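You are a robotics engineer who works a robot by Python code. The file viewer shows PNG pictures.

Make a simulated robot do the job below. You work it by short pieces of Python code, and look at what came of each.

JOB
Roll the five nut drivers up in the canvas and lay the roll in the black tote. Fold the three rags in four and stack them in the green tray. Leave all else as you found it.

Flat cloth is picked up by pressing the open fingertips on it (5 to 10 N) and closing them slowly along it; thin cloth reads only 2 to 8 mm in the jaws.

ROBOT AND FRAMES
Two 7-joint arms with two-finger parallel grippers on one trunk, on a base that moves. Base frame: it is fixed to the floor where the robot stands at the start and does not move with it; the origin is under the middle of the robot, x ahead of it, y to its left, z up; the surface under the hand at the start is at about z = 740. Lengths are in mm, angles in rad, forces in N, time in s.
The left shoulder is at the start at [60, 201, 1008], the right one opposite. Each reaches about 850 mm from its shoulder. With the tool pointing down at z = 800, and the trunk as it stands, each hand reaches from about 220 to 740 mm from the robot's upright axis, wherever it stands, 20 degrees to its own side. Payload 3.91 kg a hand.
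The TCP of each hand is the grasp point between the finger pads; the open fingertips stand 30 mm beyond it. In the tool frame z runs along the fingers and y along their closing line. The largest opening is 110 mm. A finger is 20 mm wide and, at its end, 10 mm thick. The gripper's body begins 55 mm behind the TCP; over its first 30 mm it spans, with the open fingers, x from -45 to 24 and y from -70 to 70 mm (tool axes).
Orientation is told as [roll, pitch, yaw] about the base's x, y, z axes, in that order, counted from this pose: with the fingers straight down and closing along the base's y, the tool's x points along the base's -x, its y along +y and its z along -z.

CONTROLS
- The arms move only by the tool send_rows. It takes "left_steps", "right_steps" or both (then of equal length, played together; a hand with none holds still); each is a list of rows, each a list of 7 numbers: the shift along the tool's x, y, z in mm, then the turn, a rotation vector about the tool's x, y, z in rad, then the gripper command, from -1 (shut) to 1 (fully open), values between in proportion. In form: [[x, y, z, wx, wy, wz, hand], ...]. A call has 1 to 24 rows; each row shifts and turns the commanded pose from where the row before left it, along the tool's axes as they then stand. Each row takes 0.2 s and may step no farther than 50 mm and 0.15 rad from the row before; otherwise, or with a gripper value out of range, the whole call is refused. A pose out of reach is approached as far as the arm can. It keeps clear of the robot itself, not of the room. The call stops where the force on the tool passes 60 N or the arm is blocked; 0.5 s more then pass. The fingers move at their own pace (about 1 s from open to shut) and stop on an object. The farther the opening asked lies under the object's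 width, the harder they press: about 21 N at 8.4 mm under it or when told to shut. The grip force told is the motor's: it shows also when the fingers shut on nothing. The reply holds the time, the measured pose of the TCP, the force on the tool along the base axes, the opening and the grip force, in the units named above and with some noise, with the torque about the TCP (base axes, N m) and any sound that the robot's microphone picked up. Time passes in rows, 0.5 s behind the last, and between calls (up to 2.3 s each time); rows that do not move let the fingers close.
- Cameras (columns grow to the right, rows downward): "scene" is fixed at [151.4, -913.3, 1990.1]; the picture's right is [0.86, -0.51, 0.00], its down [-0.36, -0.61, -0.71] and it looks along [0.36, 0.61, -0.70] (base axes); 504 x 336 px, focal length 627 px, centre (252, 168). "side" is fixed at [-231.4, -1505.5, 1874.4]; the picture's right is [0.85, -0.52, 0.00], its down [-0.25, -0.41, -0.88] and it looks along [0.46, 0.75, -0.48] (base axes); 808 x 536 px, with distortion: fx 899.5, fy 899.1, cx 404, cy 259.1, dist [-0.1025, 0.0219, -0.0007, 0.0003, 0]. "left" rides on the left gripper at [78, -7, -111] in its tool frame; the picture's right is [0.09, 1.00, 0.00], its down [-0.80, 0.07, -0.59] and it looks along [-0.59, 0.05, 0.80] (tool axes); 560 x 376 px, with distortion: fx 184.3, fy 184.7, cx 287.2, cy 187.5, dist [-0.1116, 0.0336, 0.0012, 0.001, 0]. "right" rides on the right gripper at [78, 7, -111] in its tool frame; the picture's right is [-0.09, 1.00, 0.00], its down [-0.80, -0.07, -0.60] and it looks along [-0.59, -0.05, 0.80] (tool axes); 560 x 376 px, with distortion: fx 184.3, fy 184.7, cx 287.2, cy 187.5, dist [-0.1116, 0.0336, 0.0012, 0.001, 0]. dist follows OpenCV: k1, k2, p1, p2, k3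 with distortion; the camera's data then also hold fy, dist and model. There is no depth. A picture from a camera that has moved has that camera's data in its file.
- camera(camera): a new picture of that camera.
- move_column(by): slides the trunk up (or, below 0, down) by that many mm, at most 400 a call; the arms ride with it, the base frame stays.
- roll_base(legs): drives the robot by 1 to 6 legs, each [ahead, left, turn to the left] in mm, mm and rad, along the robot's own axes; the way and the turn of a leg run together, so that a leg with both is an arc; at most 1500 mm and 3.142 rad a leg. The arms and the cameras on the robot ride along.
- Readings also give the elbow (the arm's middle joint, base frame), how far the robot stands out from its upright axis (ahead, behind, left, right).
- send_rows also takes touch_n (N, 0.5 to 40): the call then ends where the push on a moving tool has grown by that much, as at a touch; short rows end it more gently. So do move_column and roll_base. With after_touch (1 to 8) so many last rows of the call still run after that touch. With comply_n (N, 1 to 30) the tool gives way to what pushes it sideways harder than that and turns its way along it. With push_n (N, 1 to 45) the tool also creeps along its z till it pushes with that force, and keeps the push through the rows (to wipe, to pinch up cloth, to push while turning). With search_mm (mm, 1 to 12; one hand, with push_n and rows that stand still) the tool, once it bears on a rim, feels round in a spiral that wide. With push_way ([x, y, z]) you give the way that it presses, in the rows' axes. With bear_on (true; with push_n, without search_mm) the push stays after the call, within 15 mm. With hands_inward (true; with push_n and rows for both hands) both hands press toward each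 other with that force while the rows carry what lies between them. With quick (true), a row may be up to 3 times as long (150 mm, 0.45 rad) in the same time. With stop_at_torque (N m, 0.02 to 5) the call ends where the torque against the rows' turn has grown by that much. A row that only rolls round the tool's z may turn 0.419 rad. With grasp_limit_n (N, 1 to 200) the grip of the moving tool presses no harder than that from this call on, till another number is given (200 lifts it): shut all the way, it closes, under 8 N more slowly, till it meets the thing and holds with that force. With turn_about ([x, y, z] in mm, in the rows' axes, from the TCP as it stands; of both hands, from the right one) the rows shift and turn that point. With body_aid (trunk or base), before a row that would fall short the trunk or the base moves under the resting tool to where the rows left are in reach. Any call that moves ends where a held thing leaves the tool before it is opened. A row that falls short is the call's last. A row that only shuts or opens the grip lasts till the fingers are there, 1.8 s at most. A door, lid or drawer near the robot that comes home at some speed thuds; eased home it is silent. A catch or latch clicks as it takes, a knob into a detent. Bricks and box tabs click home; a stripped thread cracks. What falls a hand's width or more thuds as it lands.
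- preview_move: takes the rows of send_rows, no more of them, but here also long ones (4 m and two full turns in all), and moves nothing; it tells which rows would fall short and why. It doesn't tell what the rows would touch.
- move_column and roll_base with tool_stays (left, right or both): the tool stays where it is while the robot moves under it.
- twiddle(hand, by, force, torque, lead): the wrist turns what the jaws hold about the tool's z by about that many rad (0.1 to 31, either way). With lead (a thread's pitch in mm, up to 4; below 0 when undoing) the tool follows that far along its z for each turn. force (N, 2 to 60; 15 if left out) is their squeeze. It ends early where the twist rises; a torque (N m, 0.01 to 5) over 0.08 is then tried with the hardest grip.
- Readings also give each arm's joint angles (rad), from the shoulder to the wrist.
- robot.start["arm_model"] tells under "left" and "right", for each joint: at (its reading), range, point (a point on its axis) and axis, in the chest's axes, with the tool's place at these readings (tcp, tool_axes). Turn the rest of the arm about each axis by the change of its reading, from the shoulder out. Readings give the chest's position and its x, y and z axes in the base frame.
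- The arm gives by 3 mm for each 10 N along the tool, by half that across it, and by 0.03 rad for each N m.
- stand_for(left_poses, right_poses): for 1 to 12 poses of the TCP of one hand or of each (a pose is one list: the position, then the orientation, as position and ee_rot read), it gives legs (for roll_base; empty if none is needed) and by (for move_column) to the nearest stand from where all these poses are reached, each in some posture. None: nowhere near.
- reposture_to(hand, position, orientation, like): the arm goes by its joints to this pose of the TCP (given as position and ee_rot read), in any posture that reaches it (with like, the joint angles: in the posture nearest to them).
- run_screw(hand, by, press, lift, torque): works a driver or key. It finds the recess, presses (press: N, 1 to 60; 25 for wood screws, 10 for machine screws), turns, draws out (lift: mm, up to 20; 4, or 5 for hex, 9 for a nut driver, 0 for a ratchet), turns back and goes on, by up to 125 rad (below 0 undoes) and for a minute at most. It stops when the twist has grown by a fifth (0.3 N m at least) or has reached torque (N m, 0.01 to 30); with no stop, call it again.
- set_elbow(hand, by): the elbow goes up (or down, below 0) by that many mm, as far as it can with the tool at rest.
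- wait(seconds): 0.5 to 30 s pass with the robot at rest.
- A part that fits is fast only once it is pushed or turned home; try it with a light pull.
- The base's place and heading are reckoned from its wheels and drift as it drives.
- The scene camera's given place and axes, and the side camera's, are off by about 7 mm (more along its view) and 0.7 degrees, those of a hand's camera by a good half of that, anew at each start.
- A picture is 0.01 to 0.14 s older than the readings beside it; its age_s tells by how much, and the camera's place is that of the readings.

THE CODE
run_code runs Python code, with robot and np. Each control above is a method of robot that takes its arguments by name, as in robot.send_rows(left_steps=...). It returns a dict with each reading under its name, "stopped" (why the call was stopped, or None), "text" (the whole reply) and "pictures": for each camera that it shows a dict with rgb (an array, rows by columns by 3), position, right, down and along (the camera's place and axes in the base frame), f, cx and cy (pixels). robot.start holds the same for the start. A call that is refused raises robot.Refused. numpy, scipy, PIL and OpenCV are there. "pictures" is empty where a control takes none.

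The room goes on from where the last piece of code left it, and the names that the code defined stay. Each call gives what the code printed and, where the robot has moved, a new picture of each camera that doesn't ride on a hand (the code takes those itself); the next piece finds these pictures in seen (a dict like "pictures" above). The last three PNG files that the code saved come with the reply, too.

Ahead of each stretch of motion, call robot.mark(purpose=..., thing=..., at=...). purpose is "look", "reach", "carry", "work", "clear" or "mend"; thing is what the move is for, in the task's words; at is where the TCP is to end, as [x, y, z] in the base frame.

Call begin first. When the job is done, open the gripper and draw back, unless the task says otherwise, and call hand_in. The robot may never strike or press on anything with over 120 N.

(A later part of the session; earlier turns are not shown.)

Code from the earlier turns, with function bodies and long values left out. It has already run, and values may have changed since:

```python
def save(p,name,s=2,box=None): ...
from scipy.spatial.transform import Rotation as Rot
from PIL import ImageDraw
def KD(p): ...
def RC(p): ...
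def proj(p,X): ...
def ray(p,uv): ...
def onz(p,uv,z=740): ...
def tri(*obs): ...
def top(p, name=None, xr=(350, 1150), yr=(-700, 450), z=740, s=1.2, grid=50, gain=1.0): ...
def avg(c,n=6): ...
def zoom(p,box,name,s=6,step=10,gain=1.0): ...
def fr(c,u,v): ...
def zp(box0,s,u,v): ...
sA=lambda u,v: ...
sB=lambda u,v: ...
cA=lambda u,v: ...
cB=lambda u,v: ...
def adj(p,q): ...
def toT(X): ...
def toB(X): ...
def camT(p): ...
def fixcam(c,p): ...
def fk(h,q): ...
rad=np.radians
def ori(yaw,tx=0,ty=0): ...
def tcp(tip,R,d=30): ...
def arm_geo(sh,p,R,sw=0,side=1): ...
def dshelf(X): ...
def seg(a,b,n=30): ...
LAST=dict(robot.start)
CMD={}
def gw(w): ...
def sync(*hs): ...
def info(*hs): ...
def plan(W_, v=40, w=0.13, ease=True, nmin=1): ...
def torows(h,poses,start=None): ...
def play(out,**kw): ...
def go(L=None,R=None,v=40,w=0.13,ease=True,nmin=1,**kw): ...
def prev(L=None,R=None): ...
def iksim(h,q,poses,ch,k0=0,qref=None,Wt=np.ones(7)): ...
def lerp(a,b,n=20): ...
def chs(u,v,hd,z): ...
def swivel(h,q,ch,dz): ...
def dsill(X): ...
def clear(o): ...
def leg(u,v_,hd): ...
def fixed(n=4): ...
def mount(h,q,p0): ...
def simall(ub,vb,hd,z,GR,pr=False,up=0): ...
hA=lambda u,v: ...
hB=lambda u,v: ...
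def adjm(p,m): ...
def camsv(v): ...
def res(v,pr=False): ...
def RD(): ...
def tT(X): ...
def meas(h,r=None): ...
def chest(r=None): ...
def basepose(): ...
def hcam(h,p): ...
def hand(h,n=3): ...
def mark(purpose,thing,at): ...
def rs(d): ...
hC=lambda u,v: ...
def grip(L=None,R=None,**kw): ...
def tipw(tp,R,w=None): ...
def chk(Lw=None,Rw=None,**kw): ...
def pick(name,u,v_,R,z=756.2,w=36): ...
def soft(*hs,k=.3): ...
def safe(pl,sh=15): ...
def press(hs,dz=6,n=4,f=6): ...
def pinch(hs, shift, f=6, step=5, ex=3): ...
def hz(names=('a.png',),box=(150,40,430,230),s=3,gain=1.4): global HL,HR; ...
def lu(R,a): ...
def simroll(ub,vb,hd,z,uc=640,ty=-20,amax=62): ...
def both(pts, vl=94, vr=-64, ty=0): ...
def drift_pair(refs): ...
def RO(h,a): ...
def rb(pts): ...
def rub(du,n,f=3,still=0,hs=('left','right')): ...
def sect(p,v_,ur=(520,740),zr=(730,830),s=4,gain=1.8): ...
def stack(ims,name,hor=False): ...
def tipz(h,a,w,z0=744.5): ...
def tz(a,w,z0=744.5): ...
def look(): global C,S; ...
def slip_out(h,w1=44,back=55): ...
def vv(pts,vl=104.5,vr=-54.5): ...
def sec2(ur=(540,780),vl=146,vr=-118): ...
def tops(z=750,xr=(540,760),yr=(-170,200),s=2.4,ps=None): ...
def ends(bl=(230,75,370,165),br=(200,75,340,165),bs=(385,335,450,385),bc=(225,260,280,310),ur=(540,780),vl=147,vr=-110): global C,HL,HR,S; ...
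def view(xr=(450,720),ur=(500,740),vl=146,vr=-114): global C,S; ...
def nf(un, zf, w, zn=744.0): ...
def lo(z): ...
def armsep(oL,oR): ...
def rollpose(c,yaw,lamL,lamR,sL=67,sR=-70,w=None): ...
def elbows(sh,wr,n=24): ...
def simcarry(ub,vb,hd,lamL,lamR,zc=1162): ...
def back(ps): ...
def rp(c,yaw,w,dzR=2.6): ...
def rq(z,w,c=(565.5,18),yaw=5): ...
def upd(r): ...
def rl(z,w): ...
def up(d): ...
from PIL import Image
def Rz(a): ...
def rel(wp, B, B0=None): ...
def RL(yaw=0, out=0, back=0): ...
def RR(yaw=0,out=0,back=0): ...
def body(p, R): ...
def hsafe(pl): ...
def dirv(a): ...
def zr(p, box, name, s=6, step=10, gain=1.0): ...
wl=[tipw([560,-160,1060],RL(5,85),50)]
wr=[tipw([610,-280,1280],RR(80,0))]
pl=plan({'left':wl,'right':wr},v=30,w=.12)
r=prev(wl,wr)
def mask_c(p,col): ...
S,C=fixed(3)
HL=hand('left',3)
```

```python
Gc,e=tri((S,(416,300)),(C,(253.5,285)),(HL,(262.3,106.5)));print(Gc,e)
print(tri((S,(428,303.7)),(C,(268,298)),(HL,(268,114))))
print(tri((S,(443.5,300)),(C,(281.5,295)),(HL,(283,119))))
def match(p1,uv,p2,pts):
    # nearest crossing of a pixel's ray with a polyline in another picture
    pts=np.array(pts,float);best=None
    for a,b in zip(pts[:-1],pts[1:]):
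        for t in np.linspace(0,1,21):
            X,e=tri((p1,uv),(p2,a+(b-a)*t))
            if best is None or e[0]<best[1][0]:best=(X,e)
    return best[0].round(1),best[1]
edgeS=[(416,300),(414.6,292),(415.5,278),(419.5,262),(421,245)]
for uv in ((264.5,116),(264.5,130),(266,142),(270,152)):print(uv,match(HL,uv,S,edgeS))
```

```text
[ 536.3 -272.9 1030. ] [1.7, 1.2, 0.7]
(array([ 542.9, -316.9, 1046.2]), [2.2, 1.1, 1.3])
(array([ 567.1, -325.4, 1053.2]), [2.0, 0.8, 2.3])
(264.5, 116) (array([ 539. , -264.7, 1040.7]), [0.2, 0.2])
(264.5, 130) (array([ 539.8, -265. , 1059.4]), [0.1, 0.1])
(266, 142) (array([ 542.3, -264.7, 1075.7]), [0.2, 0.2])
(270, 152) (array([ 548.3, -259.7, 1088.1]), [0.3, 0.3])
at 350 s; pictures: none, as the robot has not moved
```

```python
wl=[tipw([538,-235,1049],RL(3,94),32),tipw([540,-292,1052],RL(3,95),32)]
pl=plan({'left':wl},v=[25,14],w=.12);hsafe(pl);safe(pl);r=prev(wl)
assert 'every row' in r['text']
mark('reach','red rag',wl[-1][0])
play(pl);info('left')
S,C=fixed(3); HL=hand('left',3)
zr(HL,(220,80,360,220),'a.png',7,10,1.7)
zoom(S,(390,230,490,320),'b.png',9,10,1.6)
```

```text
left hand to shelf+bins 219.0 lowest body z 937.0 max v 69.0
left 9 {'shelf': 260, 'elbv': 311, 'sill': 105, 'err': 0, 'elb': [423.0, 235.0, 1023.0], 'q': [0.86, 1.68, 1.18, 2.0, -0.19, 0.3, -1.77]}
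every row is in reach
left tcp [ 538.  -262.5 1049.7] tip [ 539.4 -292.3 1052.3] err [-0.5 -0.3  0.3] 0.4 F [-0.2 -0.4  0.6] w 31.5 gf 0.0 elb [ 421.  234. 1024.] q [ 0.86  1.68  1.18  2.   -0.2   0.3  -1.75]
t 352.4 stopped None {}
at 352 s; pictures: scene, side, a.png, b.png
```

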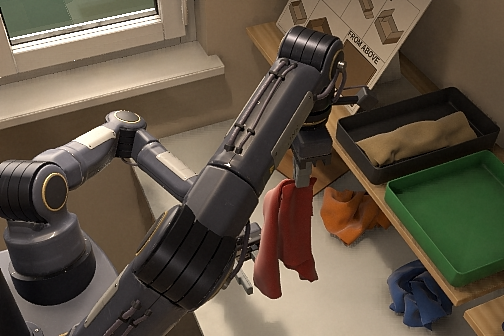

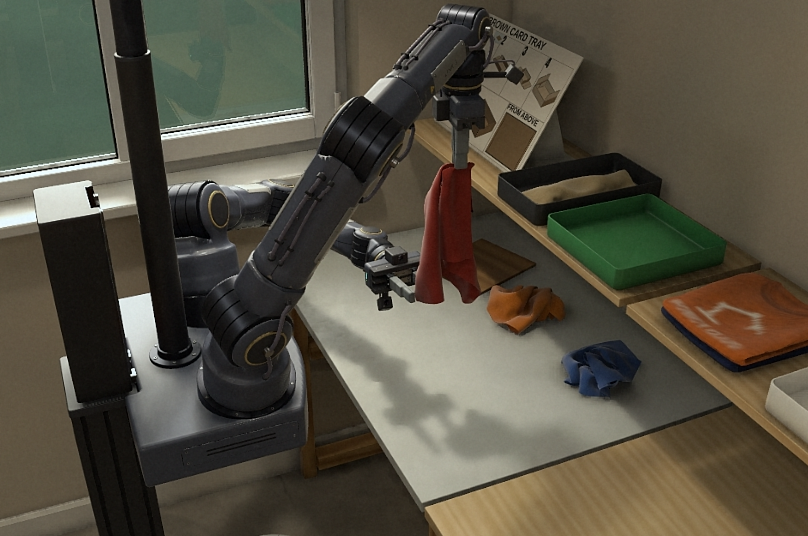

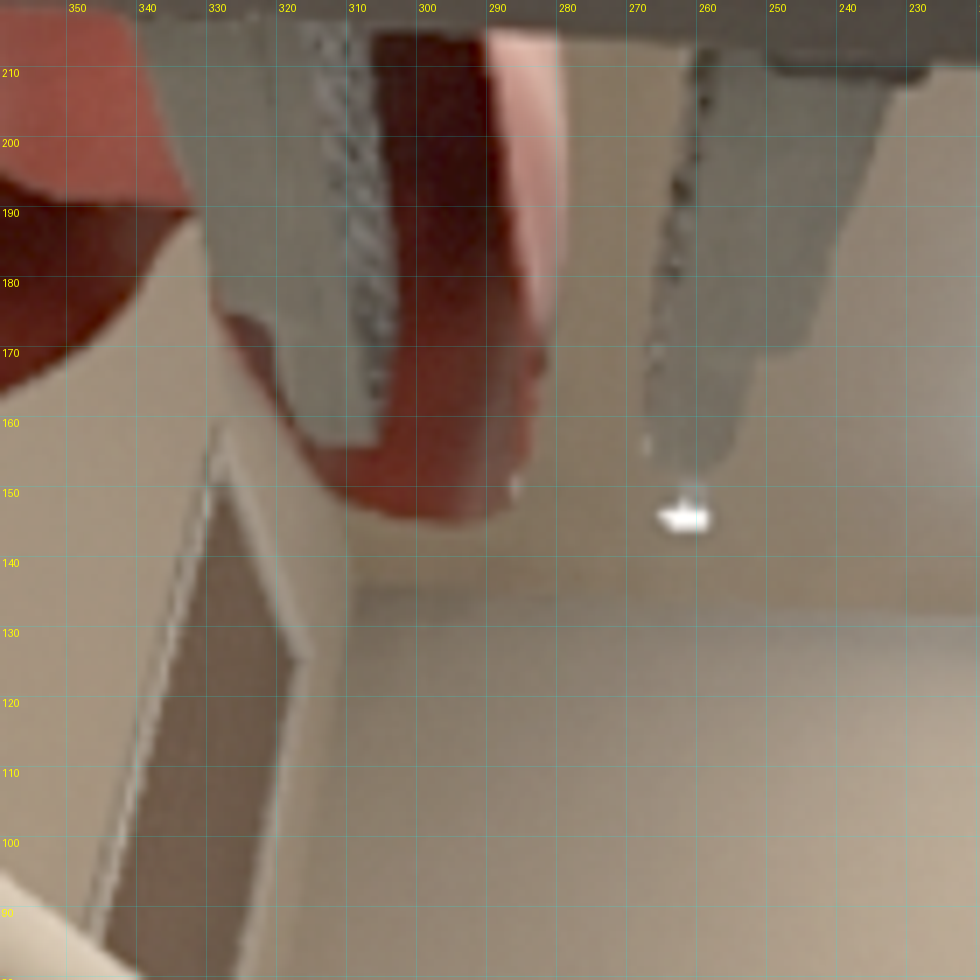

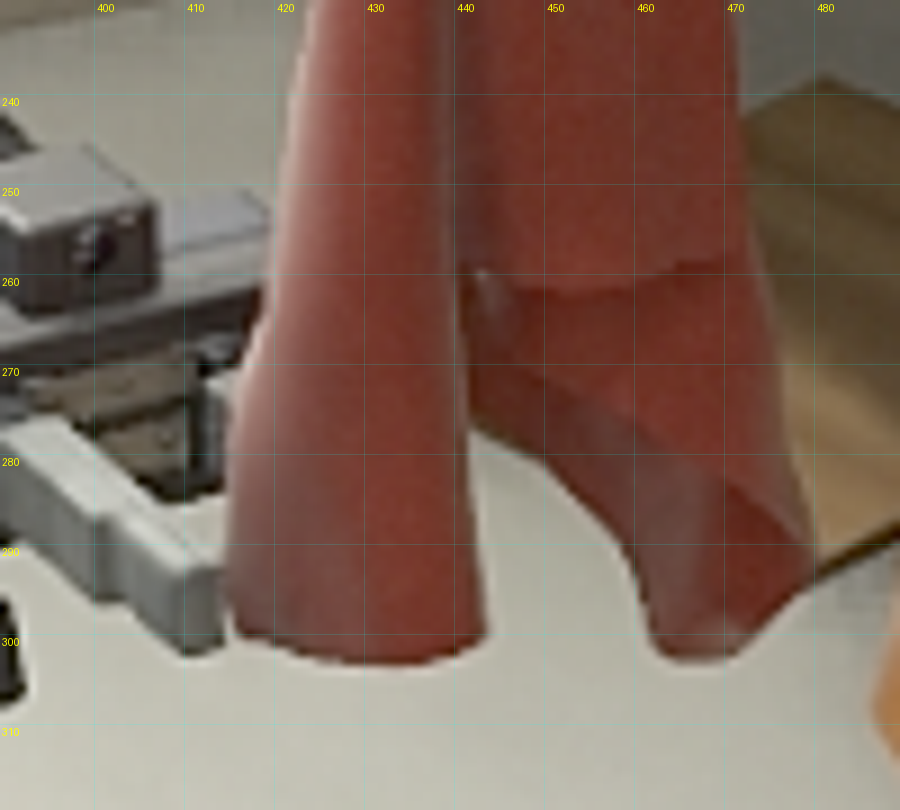

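```python
mark('work','red rag',CMD['left'][0])
grip(L=0);info('left')
HL=hand('left',3);zr(HL,(220,100,360,220),'c.png',6,10,1.7)
wl=[tipw([548,-270,1075],RL(3,85)),tipw([570,-185,1170],RL(0,45)),tipw([590,-150,1310],RL(0,10))]
wr=[tipw([615,-310,1290],RR(70,3),40),tipw([600,-380,1210],RR(30,35),50),tipw([570,-320,1060],RR(-5,85),50)]
pl=plan({'left':wl,'right':wr},v=[14,32,36],w=.14);hsafe(pl);safe(pl);r=prev(wl,wr)
```

```text
left tcp [ 538.6 -261.9 1049.9] tip [ 540.  -291.8 1052.5] err [0.2 0.2 0.5] 0.3 F [-0.1 -0.3  0.7] w 2.2 gf 13.0 elb [ 420.  234. 1024.] q [ 0.86  1.68  1.18  2.   -0.2   0.3  -1.75]
t 354.5 stopped None {}
left hand to shelf+bins 212.0 lowest body z 947.0 max v 24.0
right hand to shelf+bins 174.0 lowest body z 971.0 max v -208.0
hand-hand 160.0
left 18 {'shelf': 262, 'elbv': 258, 'sill': 145, 'err': 0, 'elb': [381.0, 89.0, 1422.0], 'q': [-0.11, 0.56, 0.86, 1.02, -0.54, 1.84, -0.77]}
right 18 {'shelf': 230, 'elbv': -461, 'sill': 804, 'err': 0, 'elb': [360.0, -641.0, 1312.0], 'q': [0.84, 0.78, 0.5, 1.86, 0.79, 1.16, -2.46]}
every row is in reach
at 355 s; pictures: scene, side, c.png
```

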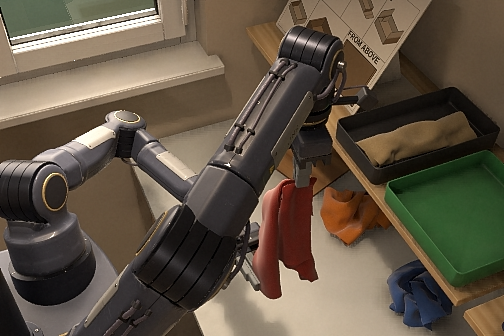

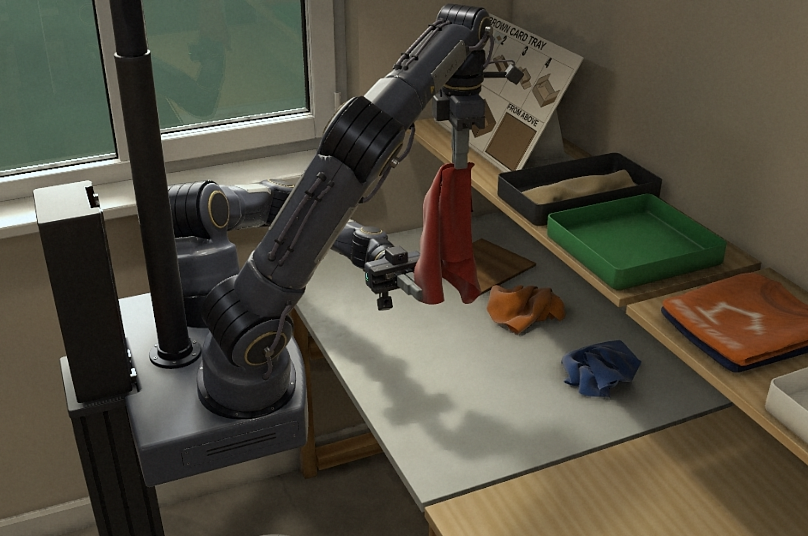

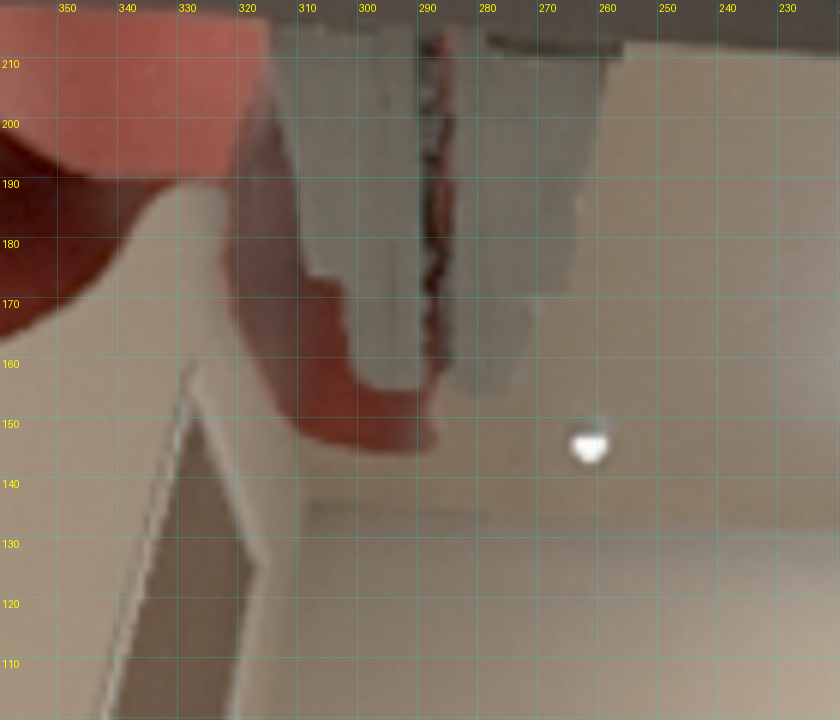

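```python
wl=[tipw([565,-180,1130],RL(0,55)),tipw([590,-140,1265],RL(0,18)),tipw([590,-140,1290],RL(0,12)),tipw([590,-150,1305],RL(0,10)),tipw([590,-150,1310],RL(0,10))]
wr=[tipw([610,-285,1275],RR(55,3),0),tipw([605,-305,1265],RR(25,10),0),tipw([603,-325,1268],RR(15,18),35),tipw([590,-375,1190],RR(5,50),50),tipw([570,-320,1070],RR(-5,85),50)]
pl=plan({'left':wl,'right':wr},v=[30,32,8,32,32],w=.14);hsafe(pl);safe(pl);r=prev(wl,wr)
assert 'every row' in r['text']
mark('carry','red rag',wl[-1][0])
play(pl,grasp_limit_n=200);info()
S,C=fixed(3); HR=hand('right',3);HL=hand('left',3)
zr(HR,(200,20,380,220),'a.png',5,10,1.7)
zoom(S,(350,110,500,340),'b.png',4,10,1.6)
zoom(C,(180,90,330,290),'c.png',5,10,1.6)
```

```text
left hand to shelf+bins 209.0 lowest body z 954.0 max v 44.0
right hand to shelf+bins 190.0 lowest body z 981.0 max v -201.0
hand-hand 90.0
left 23 {'shelf': 259, 'elbv': 274, 'sill': 142, 'err': 0, 'elb': [383.0, 90.0, 1420.0], 'q': [-0.1, 0.57, 0.89, 1.02, -0.56, 1.85, -0.76]}
right 23 {'shelf': 246, 'elbv': -459, 'sill': 804, 'err': 0, 'elb': [362.0, -627.0, 1329.0], 'q': [0.77, 0.73, 0.42, 1.87, 0.85, 1.21, -2.48]}
every row is in reach
left tcp [ 589.8 -145.  1340.3] tip [ 589.8 -150.3 1310.8] err [-0.2 -0.2  0.8] 0.3 F [ 0.1 -0.5  0.2] w 2.0 gf 21.2 elb [ 379.   91. 1421.] q [-0.1   0.56  0.89  1.03 -0.55  1.85 -0.76]
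right tcp [ 567.3 -350.2 1071.9] tip [ 569.9 -320.4 1069.2] err [-0.1 -0.4 -0.7] 0.2 F [ 0.9 -0.1  0.7] w 50.6 gf 0.0 elb [ 363. -626. 1332.] q [ 0.76  0.72  0.4   1.87  0.86  1.22 -2.49]
t 360.2 stopped None {}
at 361 s; pictures: scene, side, a.png, b.png, c.png
```

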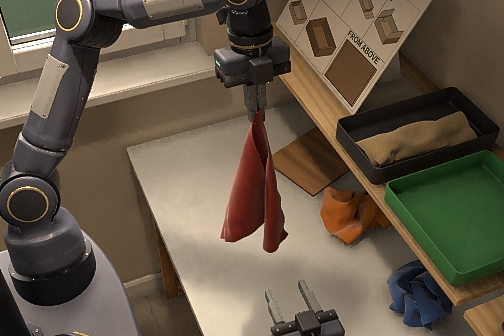

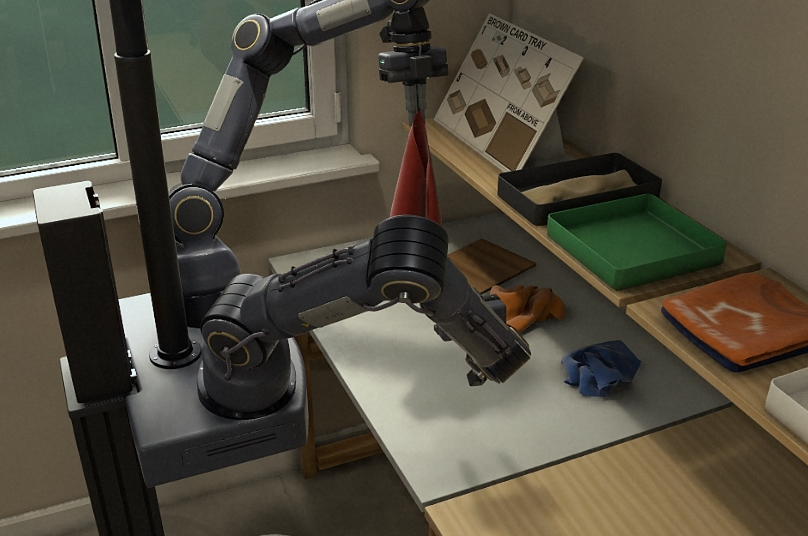

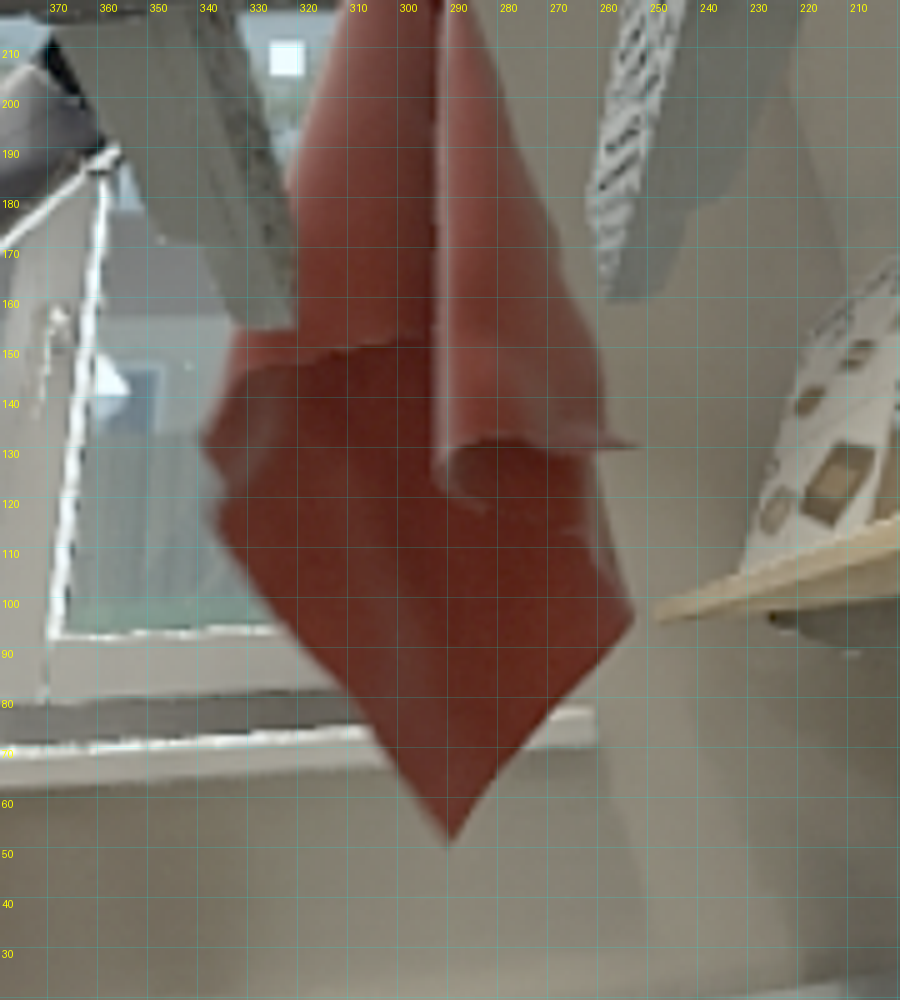

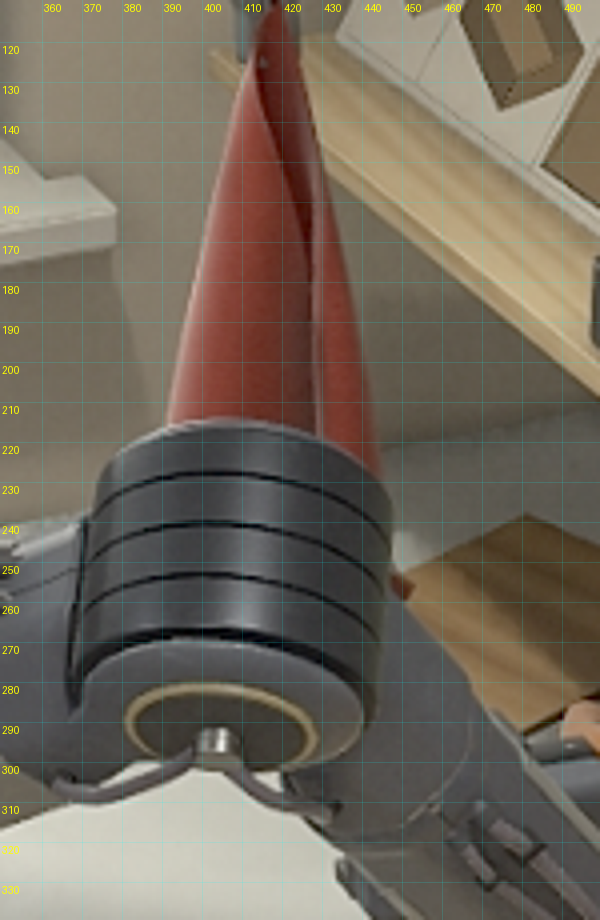

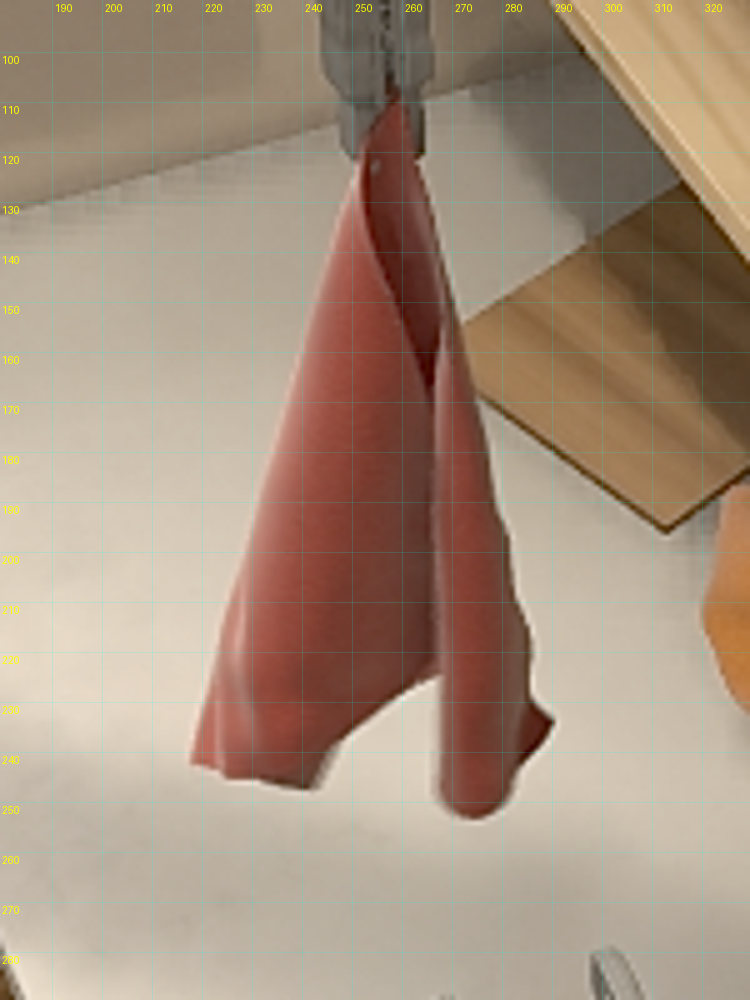

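```python
S,C=fixed(4); HR=hand('right',6);HL=hand('left',6)
zr(HR,(235,40,355,220),'a.png',6,10,2.2)
zoom(HL,(200,40,380,220),'b.png',5,10,1.7)
zoom(C,(205,100,305,265),'c.png',6,10,1.8)
```

```text
at 364 s; pictures: a.png, b.png, c.png
```

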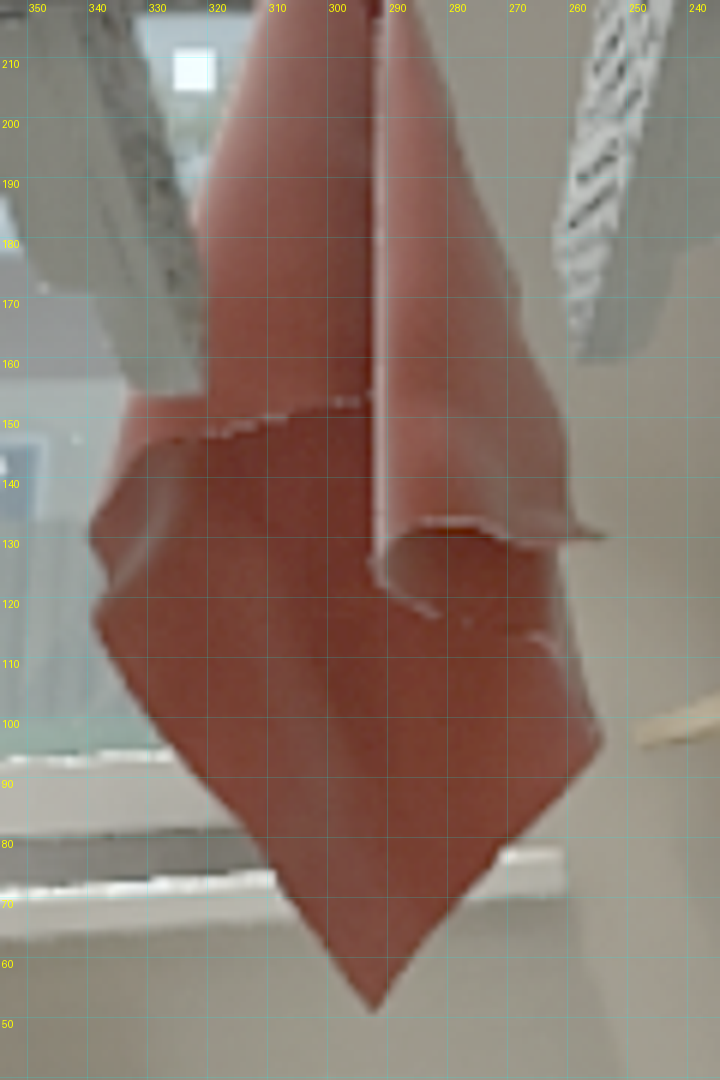

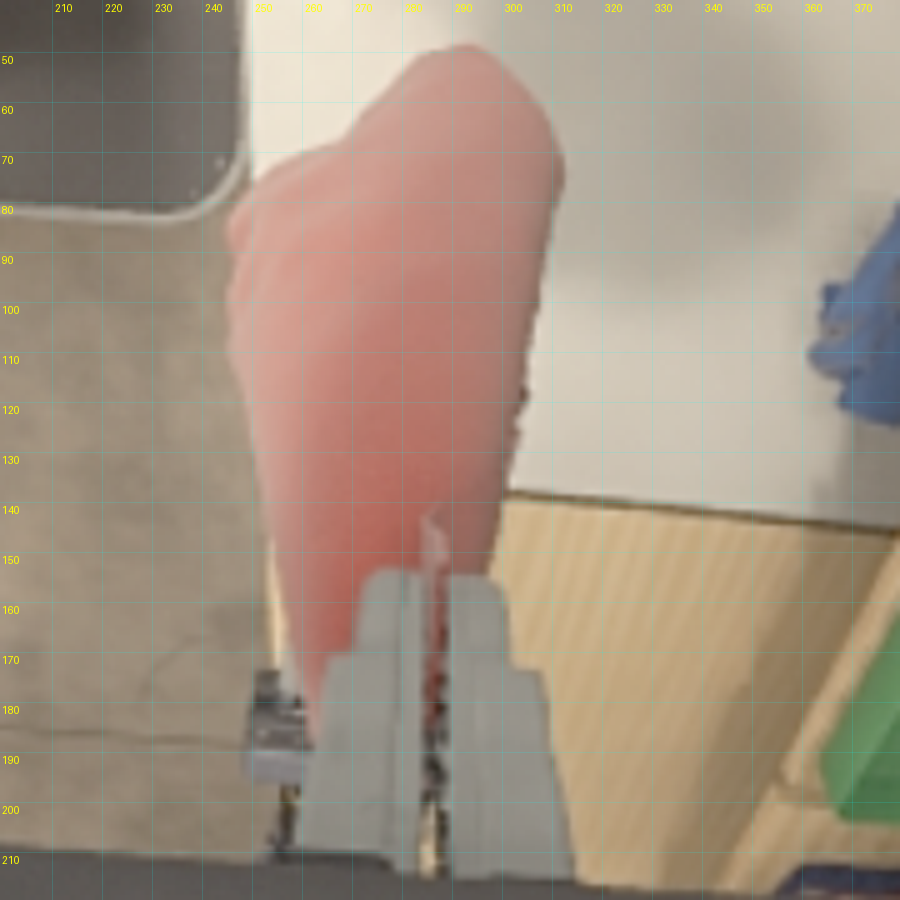

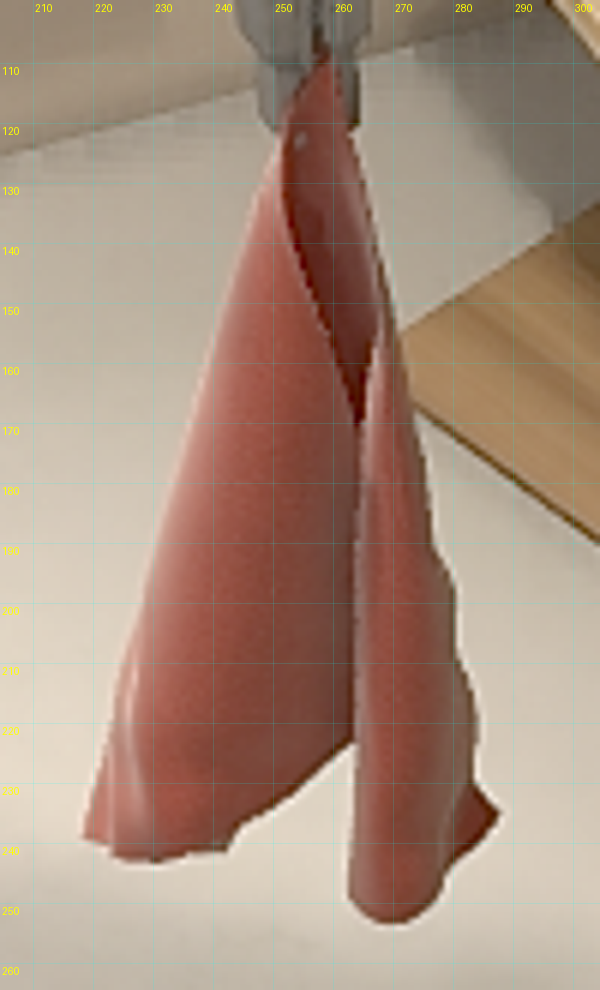

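```python
tl=CMD['left'][0]+30*CMD['left'][1][:,2]
for nm,a,b in (('corner',(253,130),(287.5,235)),('bottom?',(292,51),(242,241)),('left a',(339,131),(222,242)),('left b',(339,117),(218,238)),('tube',(285,132),(268,253)),('panel',(295,153),(262,223)),('right',(254,96),(283,225))):
    X,e=tri((HR,a),(C,b));print(nm,X.round(),e,np.linalg.norm(X-tl).round(),proj(HL,X[None]).round())
for v_ in (-180,-150,-120,-90,-60):
    o,d=HR['position'],ray(HR,np.array([[292,51.]]))[0];X=o+d*(v_-o[1])/d[1];print(X.round(),np.linalg.norm(X-tl).round(),proj(C,X[None]).round(),proj(HL,X[None]).round())
zoom(S,(395,90,445,190),'a.png',10,10,2)
zoom(HL,(255,120,315,200),'b.png',12,10,1.2)
```

```text
corner [ 632. -213. 1061.] [0.3, 0.3] 260.0 [[306. 112.]]
bottom? [ 576. -119.  962.] [0.1, 0.1] 350.0 [[285.  50.]]
left a [ 510. -189. 1075.] [1.6, 1.6] 252.0 [[246.  99.]]
left b [ 508. -167. 1060.] [0.0, 0.0] 264.0 [[246.  84.]]
tube [ 582. -236. 1060.] [1.8, 1.8] 265.0 [[282. 121.]]
panel [ 580. -199. 1104.] [3.8, 3.8] 212.0 [[281. 113.]]
right [ 644. -157. 1022.] [6.1, 6.1] 293.0 [[315.  80.]]
[ 572. -180.  969.] 343.0 [[252. 261.]] [[281.  80.]]
[ 574. -150.  966.] 345.0 [[247. 251.]] [[282.  66.]]
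[ 576. -120.  962.] 350.0 [[242. 241.]] [[284.  51.]]
[578. -90. 958.] 357.0 [[237. 232.]] [[286.  34.]]
[580. -60. 955.] 367.0 [[233. 223.]] [[289.  16.]]
at 364 s; pictures: a.png, b.png
```

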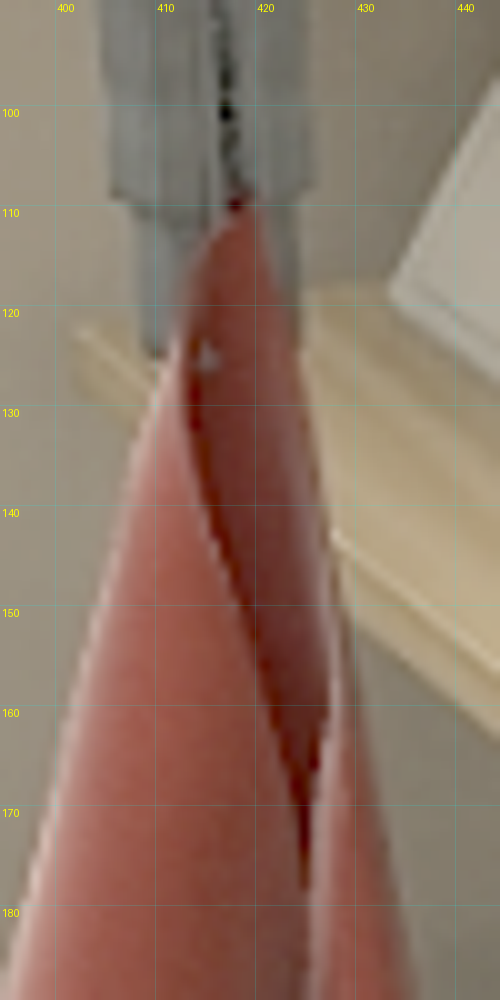

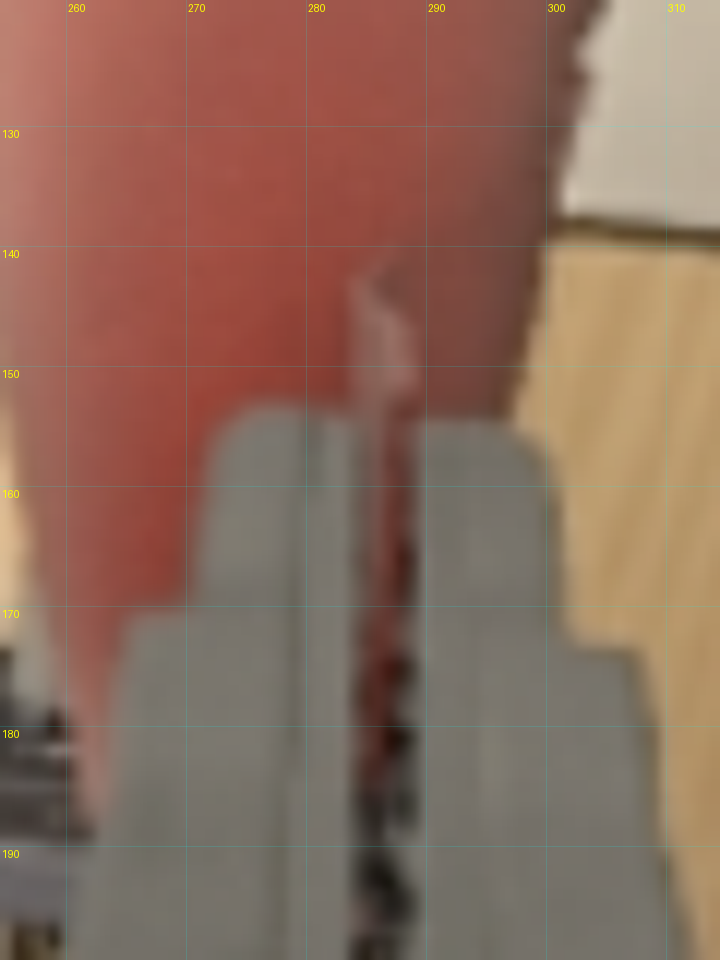

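```python
wl=[tipw([625,-150,1310],RL(-112,10))]
wr=[tipw([553,-285,1075],RR(-3,88),36)]
pl=plan({'left':wl,'right':wr},v=30,w=.115);hsafe(pl);safe(pl);r=prev(wl,wr)
assert 'every row' in r['text']
mark('reach','red rag',wr[-1][0])
play(pl);info()
S,C=fixed(3); HR=hand('right',3)
zr(HR,(220,40,360,220),'a.png',6,10,2)
zoom(C,(200,100,320,280),'c.png',6,10,1.8)
```

```text
left hand to shelf+bins 272.0 lowest body z 1390.0 max v -21.0
right hand to shelf+bins 206.0 lowest body z 979.0 max v -282.0
hand-hand 249.0
left 18 {'shelf': 463, 'elbv': 88, 'sill': 416, 'err': 46, 'elb': [420.0, -36.0, 1401.0], 'q': [-0.53, 0.85, 0.18, 0.43, -0.43, 2.01, -3.0]}
Traceback (most recent call last):
  File "code145", line 3, in <module>
    pl=plan({'left':wl,'right':wr},v=30,w=.115);hsafe(pl);safe(pl);r=prev(wl,wr)
                                                          ~~~~^^^^
  File "code30", line 8, in safe
    assert c['shelf']>sh and c['sill']>15 and c['err']<3,'unsafe'
           ^^^^^^^^^^^^^^^^^^^^^^^^^^^^^^^^^^^^^^^^^^^^^
AssertionError: unsafe
at 364 s; pictures: none, as the robot has not moved
```

```python
def lean_to(R,az,a):
    # tilt the hand's body by a degrees toward azimuth az
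    return Rot.from_rotvec(rad(a)*np.cross([0,0,1],dirv(az))).as_matrix()@R
th=203
Tl=np.array([650,-185,1280.])
Dp=Tl+Rz(th)@[42,-63,-249];psi=115+th-360;print(Dp,psi)
wl=[tipw(tl+(Tl-tl)*s_,RL(th*s_,10)) for s_ in (1/3,2/3,1)]
pre=Dp-70*dirv(90+psi)+[0,0,18]
wr=[tipw([545,-320,1066],RR(-15,85),45),tipw([530,-275,1058],RR(-30,85),40),tipw(pre,RR(psi,86),36)]
pl=plan({'left':wl,'right':wr},v=30,w=.125);hsafe(pl)
for h in pl:print(h,len(pl[h]),clear(iksim(h,LAST[h+'_joint angles'],[(a,b) for a,b,_ in pl[h]],chest())))
r=prev(wl,wr+[tipw(Dp+25*dirv(90+psi)+[0,0,18],RR(psi,88))][:0])
```

```text
[ 586.72273506 -143.41890163 1031.        ] -42
left hand to shelf+bins 215.0 lowest body z 1360.0 max v -22.0
right hand to shelf+bins 208.0 lowest body z 958.0 max v -155.0
hand-hand 211.0
left 30 {'shelf': 438, 'elbv': 89, 'sill': 416, 'err': 23, 'elb': [422.0, -72.0, 1389.0], 'q': [-0.62, 0.94, 0.05, 0.43, -0.46, 2.01, 2.47]}
right 30 {'shelf': 251, 'elbv': -256, 'sill': 724, 'err': 0, 'elb': [431.0, -256.0, 1352.0], 'q': [-0.72, 1.12, -0.75, 2.52, 2.56, 1.88, -3.0]}
left hand would fall short: row 3 (row 3: joint 6 at its end (1 is at the shoulder); short by 5.0 mm and 0.14 rad; no clear posture reaches the last pose from here; it does with the base 100.0 mm ahead and 0.0 to the left; it does with the tool turned by [0.07, -0.244, -0.052] rad about the base axes; with body_aid the robot looks for a place from which the rows are in reach)
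at 364 s; pictures: scene, side
```

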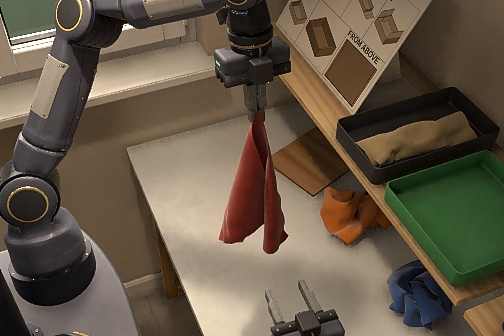

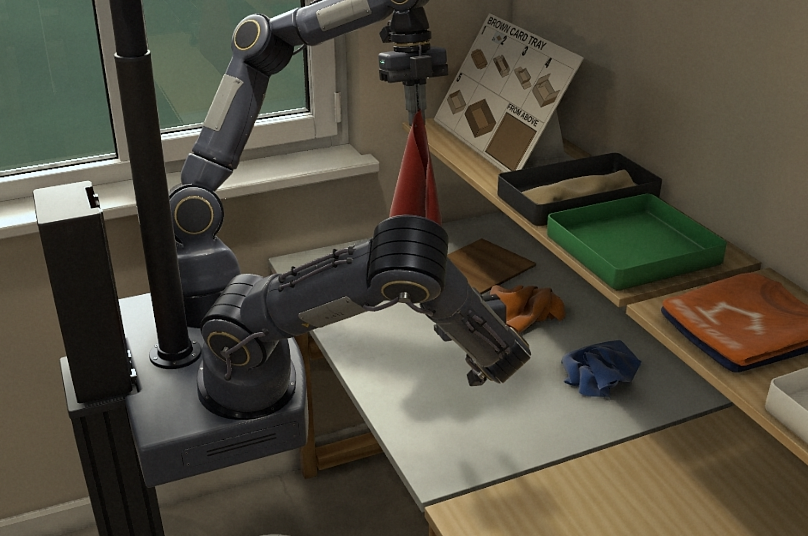

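```python
th=214
Tl=np.array([625,-185,1290.])
Dp=Tl+Rz(th)@[42,-63,-249];psi=-14;print(Dp,115+th-360)
wl=[tipw(tl+(Tl-tl)*s_,lean_to(RL(th*s_,0),90+50*s_,10+8*s_)) for s_ in (1/3,2/3,1)]
pre=Dp-85*dirv(90+psi)+[0,0,18]
wr=[tipw([560,-315,1068],RR(-8,85),45),tipw([548,-280,1064],RR(-11,85),42),tipw(pre,RR(psi,86),40)]
pl=plan({'left':wl,'right':wr},v=30,w=.14);hsafe(pl)
for h in pl:print(h,len(pl[h]),clear(iksim(h,LAST[h+'_joint angles'],[(a,b) for a,b,_ in pl[h]],chest())))
r=prev(wl,wr)
r=prev(None,wr+[tipw(Dp+25*dirv(90+psi)+[0,0,18],RR(psi,88))])
```

```text
[ 554.95126903 -156.25673487 1041.        ] -31
left hand to shelf+bins 246.0 lowest body z 1350.0 max v -20.0
right hand to shelf+bins 206.0 lowest body z 968.0 max v -224.0
hand-hand 210.0
left 28 {'shelf': 483, 'elbv': 89, 'sill': 416, 'err': 0, 'elb': [328.0, 51.0, 1457.0], 'q': [-0.49, 0.44, 0.21, 1.18, -0.35, 1.44, 2.83]}
right 28 {'shelf': 249, 'elbv': -625, 'sill': 805, 'err': 0, 'elb': [370.0, -630.0, 1318.0], 'q': [0.77, 0.77, 0.52, 2.21, 1.22, 0.87, -2.87]}
every row is in reach
every row is in reach
at 364 s; pictures: scene, side
```

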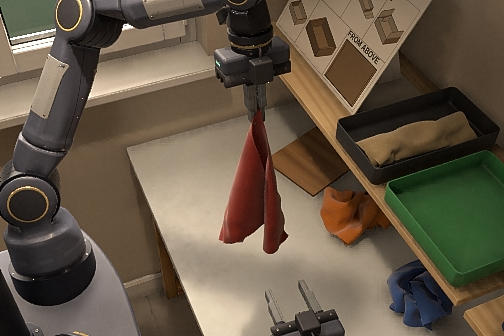

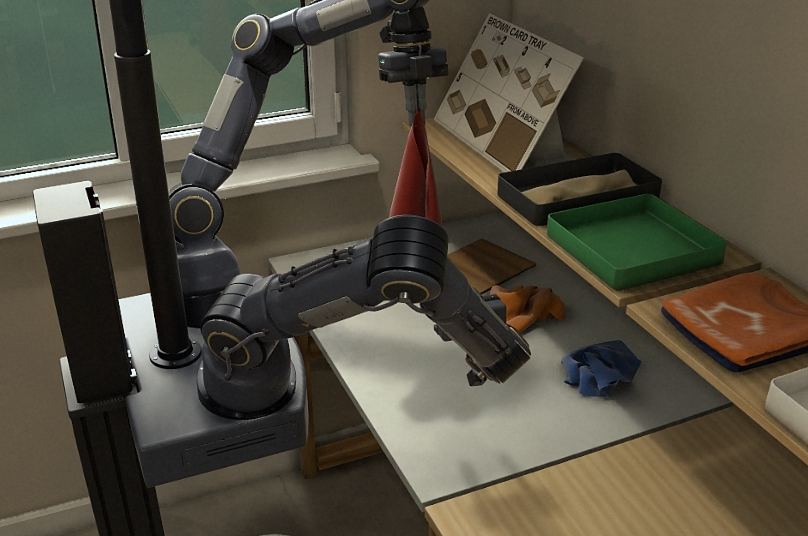

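```python
wr[-1]=tipw(Dp-100*dirv(90+psi)+[0,0,18],RR(psi,86),40)
pl=plan({'left':wl,'right':wr},v=30,w=.14)
mark('reach','red rag',wr[-1][0])
play(pl);info()
S,C=fixed(3); HR=hand('right',3)
zr(HR,(200,30,380,220),'a.png',5,10,2)
zoom(C,(200,100,320,280),'c.png',6,10,1.8)
```

```text
left tcp [ 617.4 -178.5 1318.5] tip [ 624.5 -184.4 1290. ] err [-0.5  0.6 -0. ] 0.2 F [0.8 0.  0.2] w 2.0 gf 21.4 elb [ 324.   52. 1458.] q [-0.49  0.43  0.21  1.19 -0.35  1.44  2.83]
right tcp [ 523.9 -283.  1060.1] tip [ 531.  -253.9 1057.9] err [ 0.3 -0.6 -1. ] 0.4 F [ 1.1 -0.1  0.6] w 41.6 gf 0.0 elb [ 360. -633. 1324.] q [ 0.8   0.74  0.5   2.2   1.17  0.91 -2.84]
t 370.2 stopped None {}
at 371 s; pictures: scene, side, a.png, c.png
```

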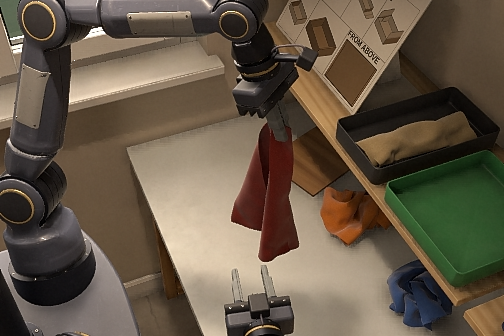

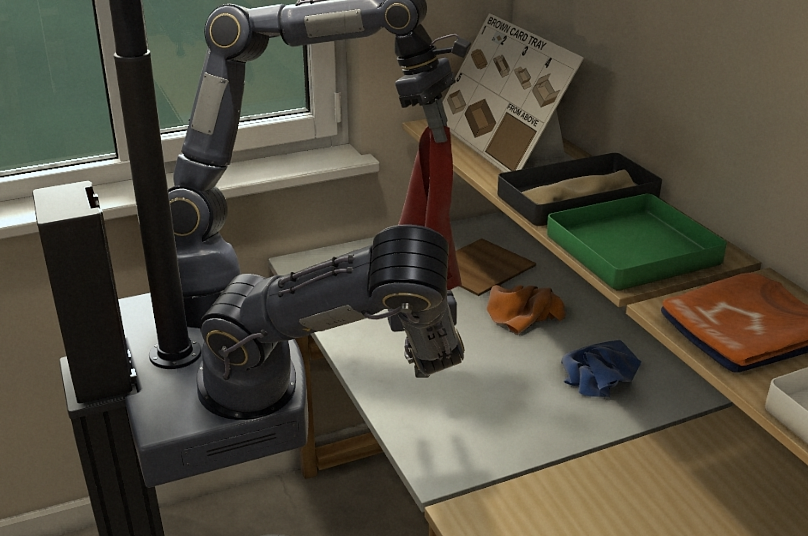

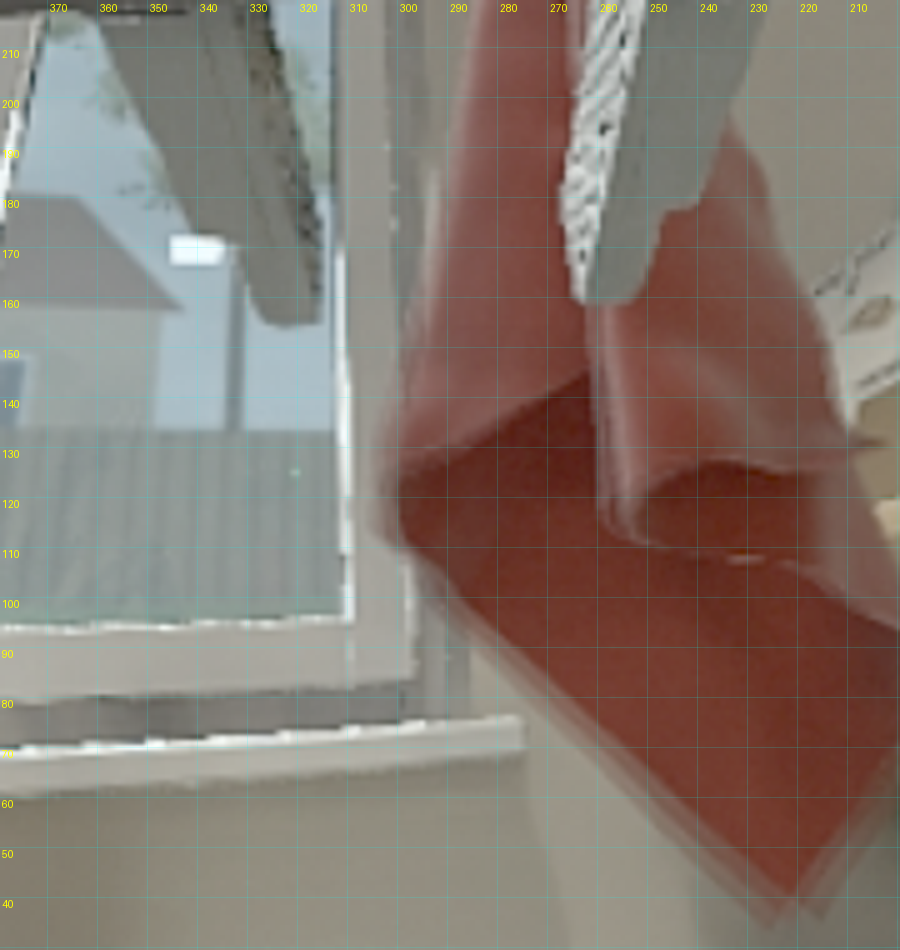

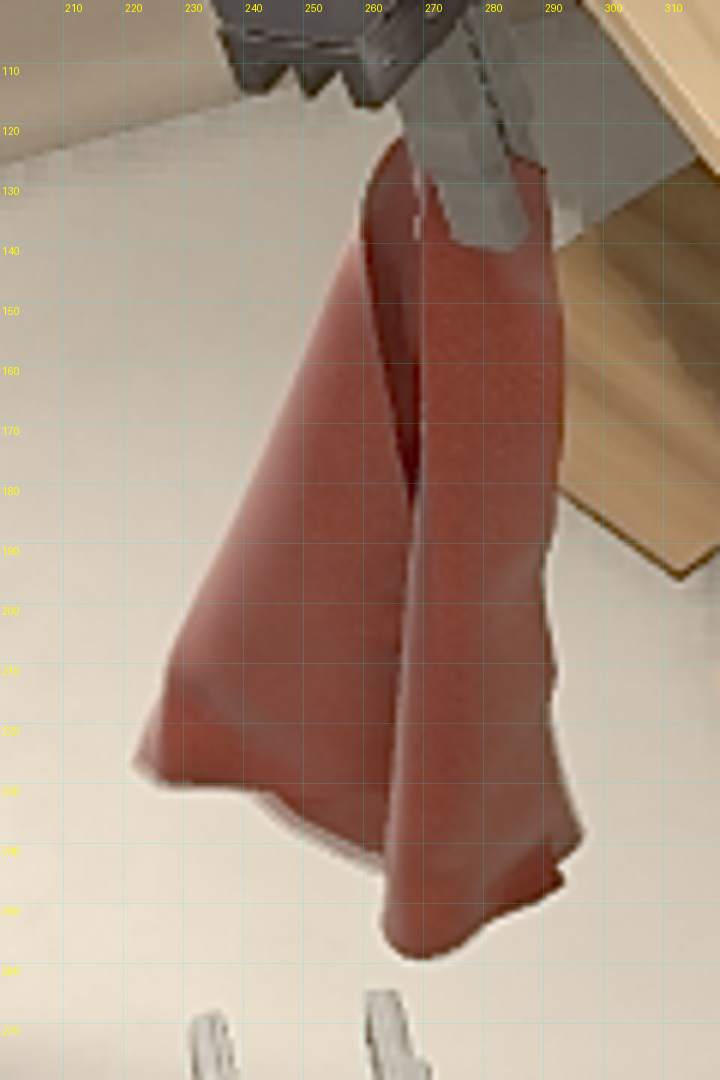

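```python
S,C=fixed(3); HR=hand('right',3);HL=hand('left',3)
zr(HR,(170,20,350,220),'a.png',5,10,2)
zoom(C,(200,100,320,280),'c.png',6,10,1.8)
zoom(HL,(200,20,380,220),'b.png',5,10,1.7)
```

```text
at 374 s; pictures: a.png, c.png, b.png
```

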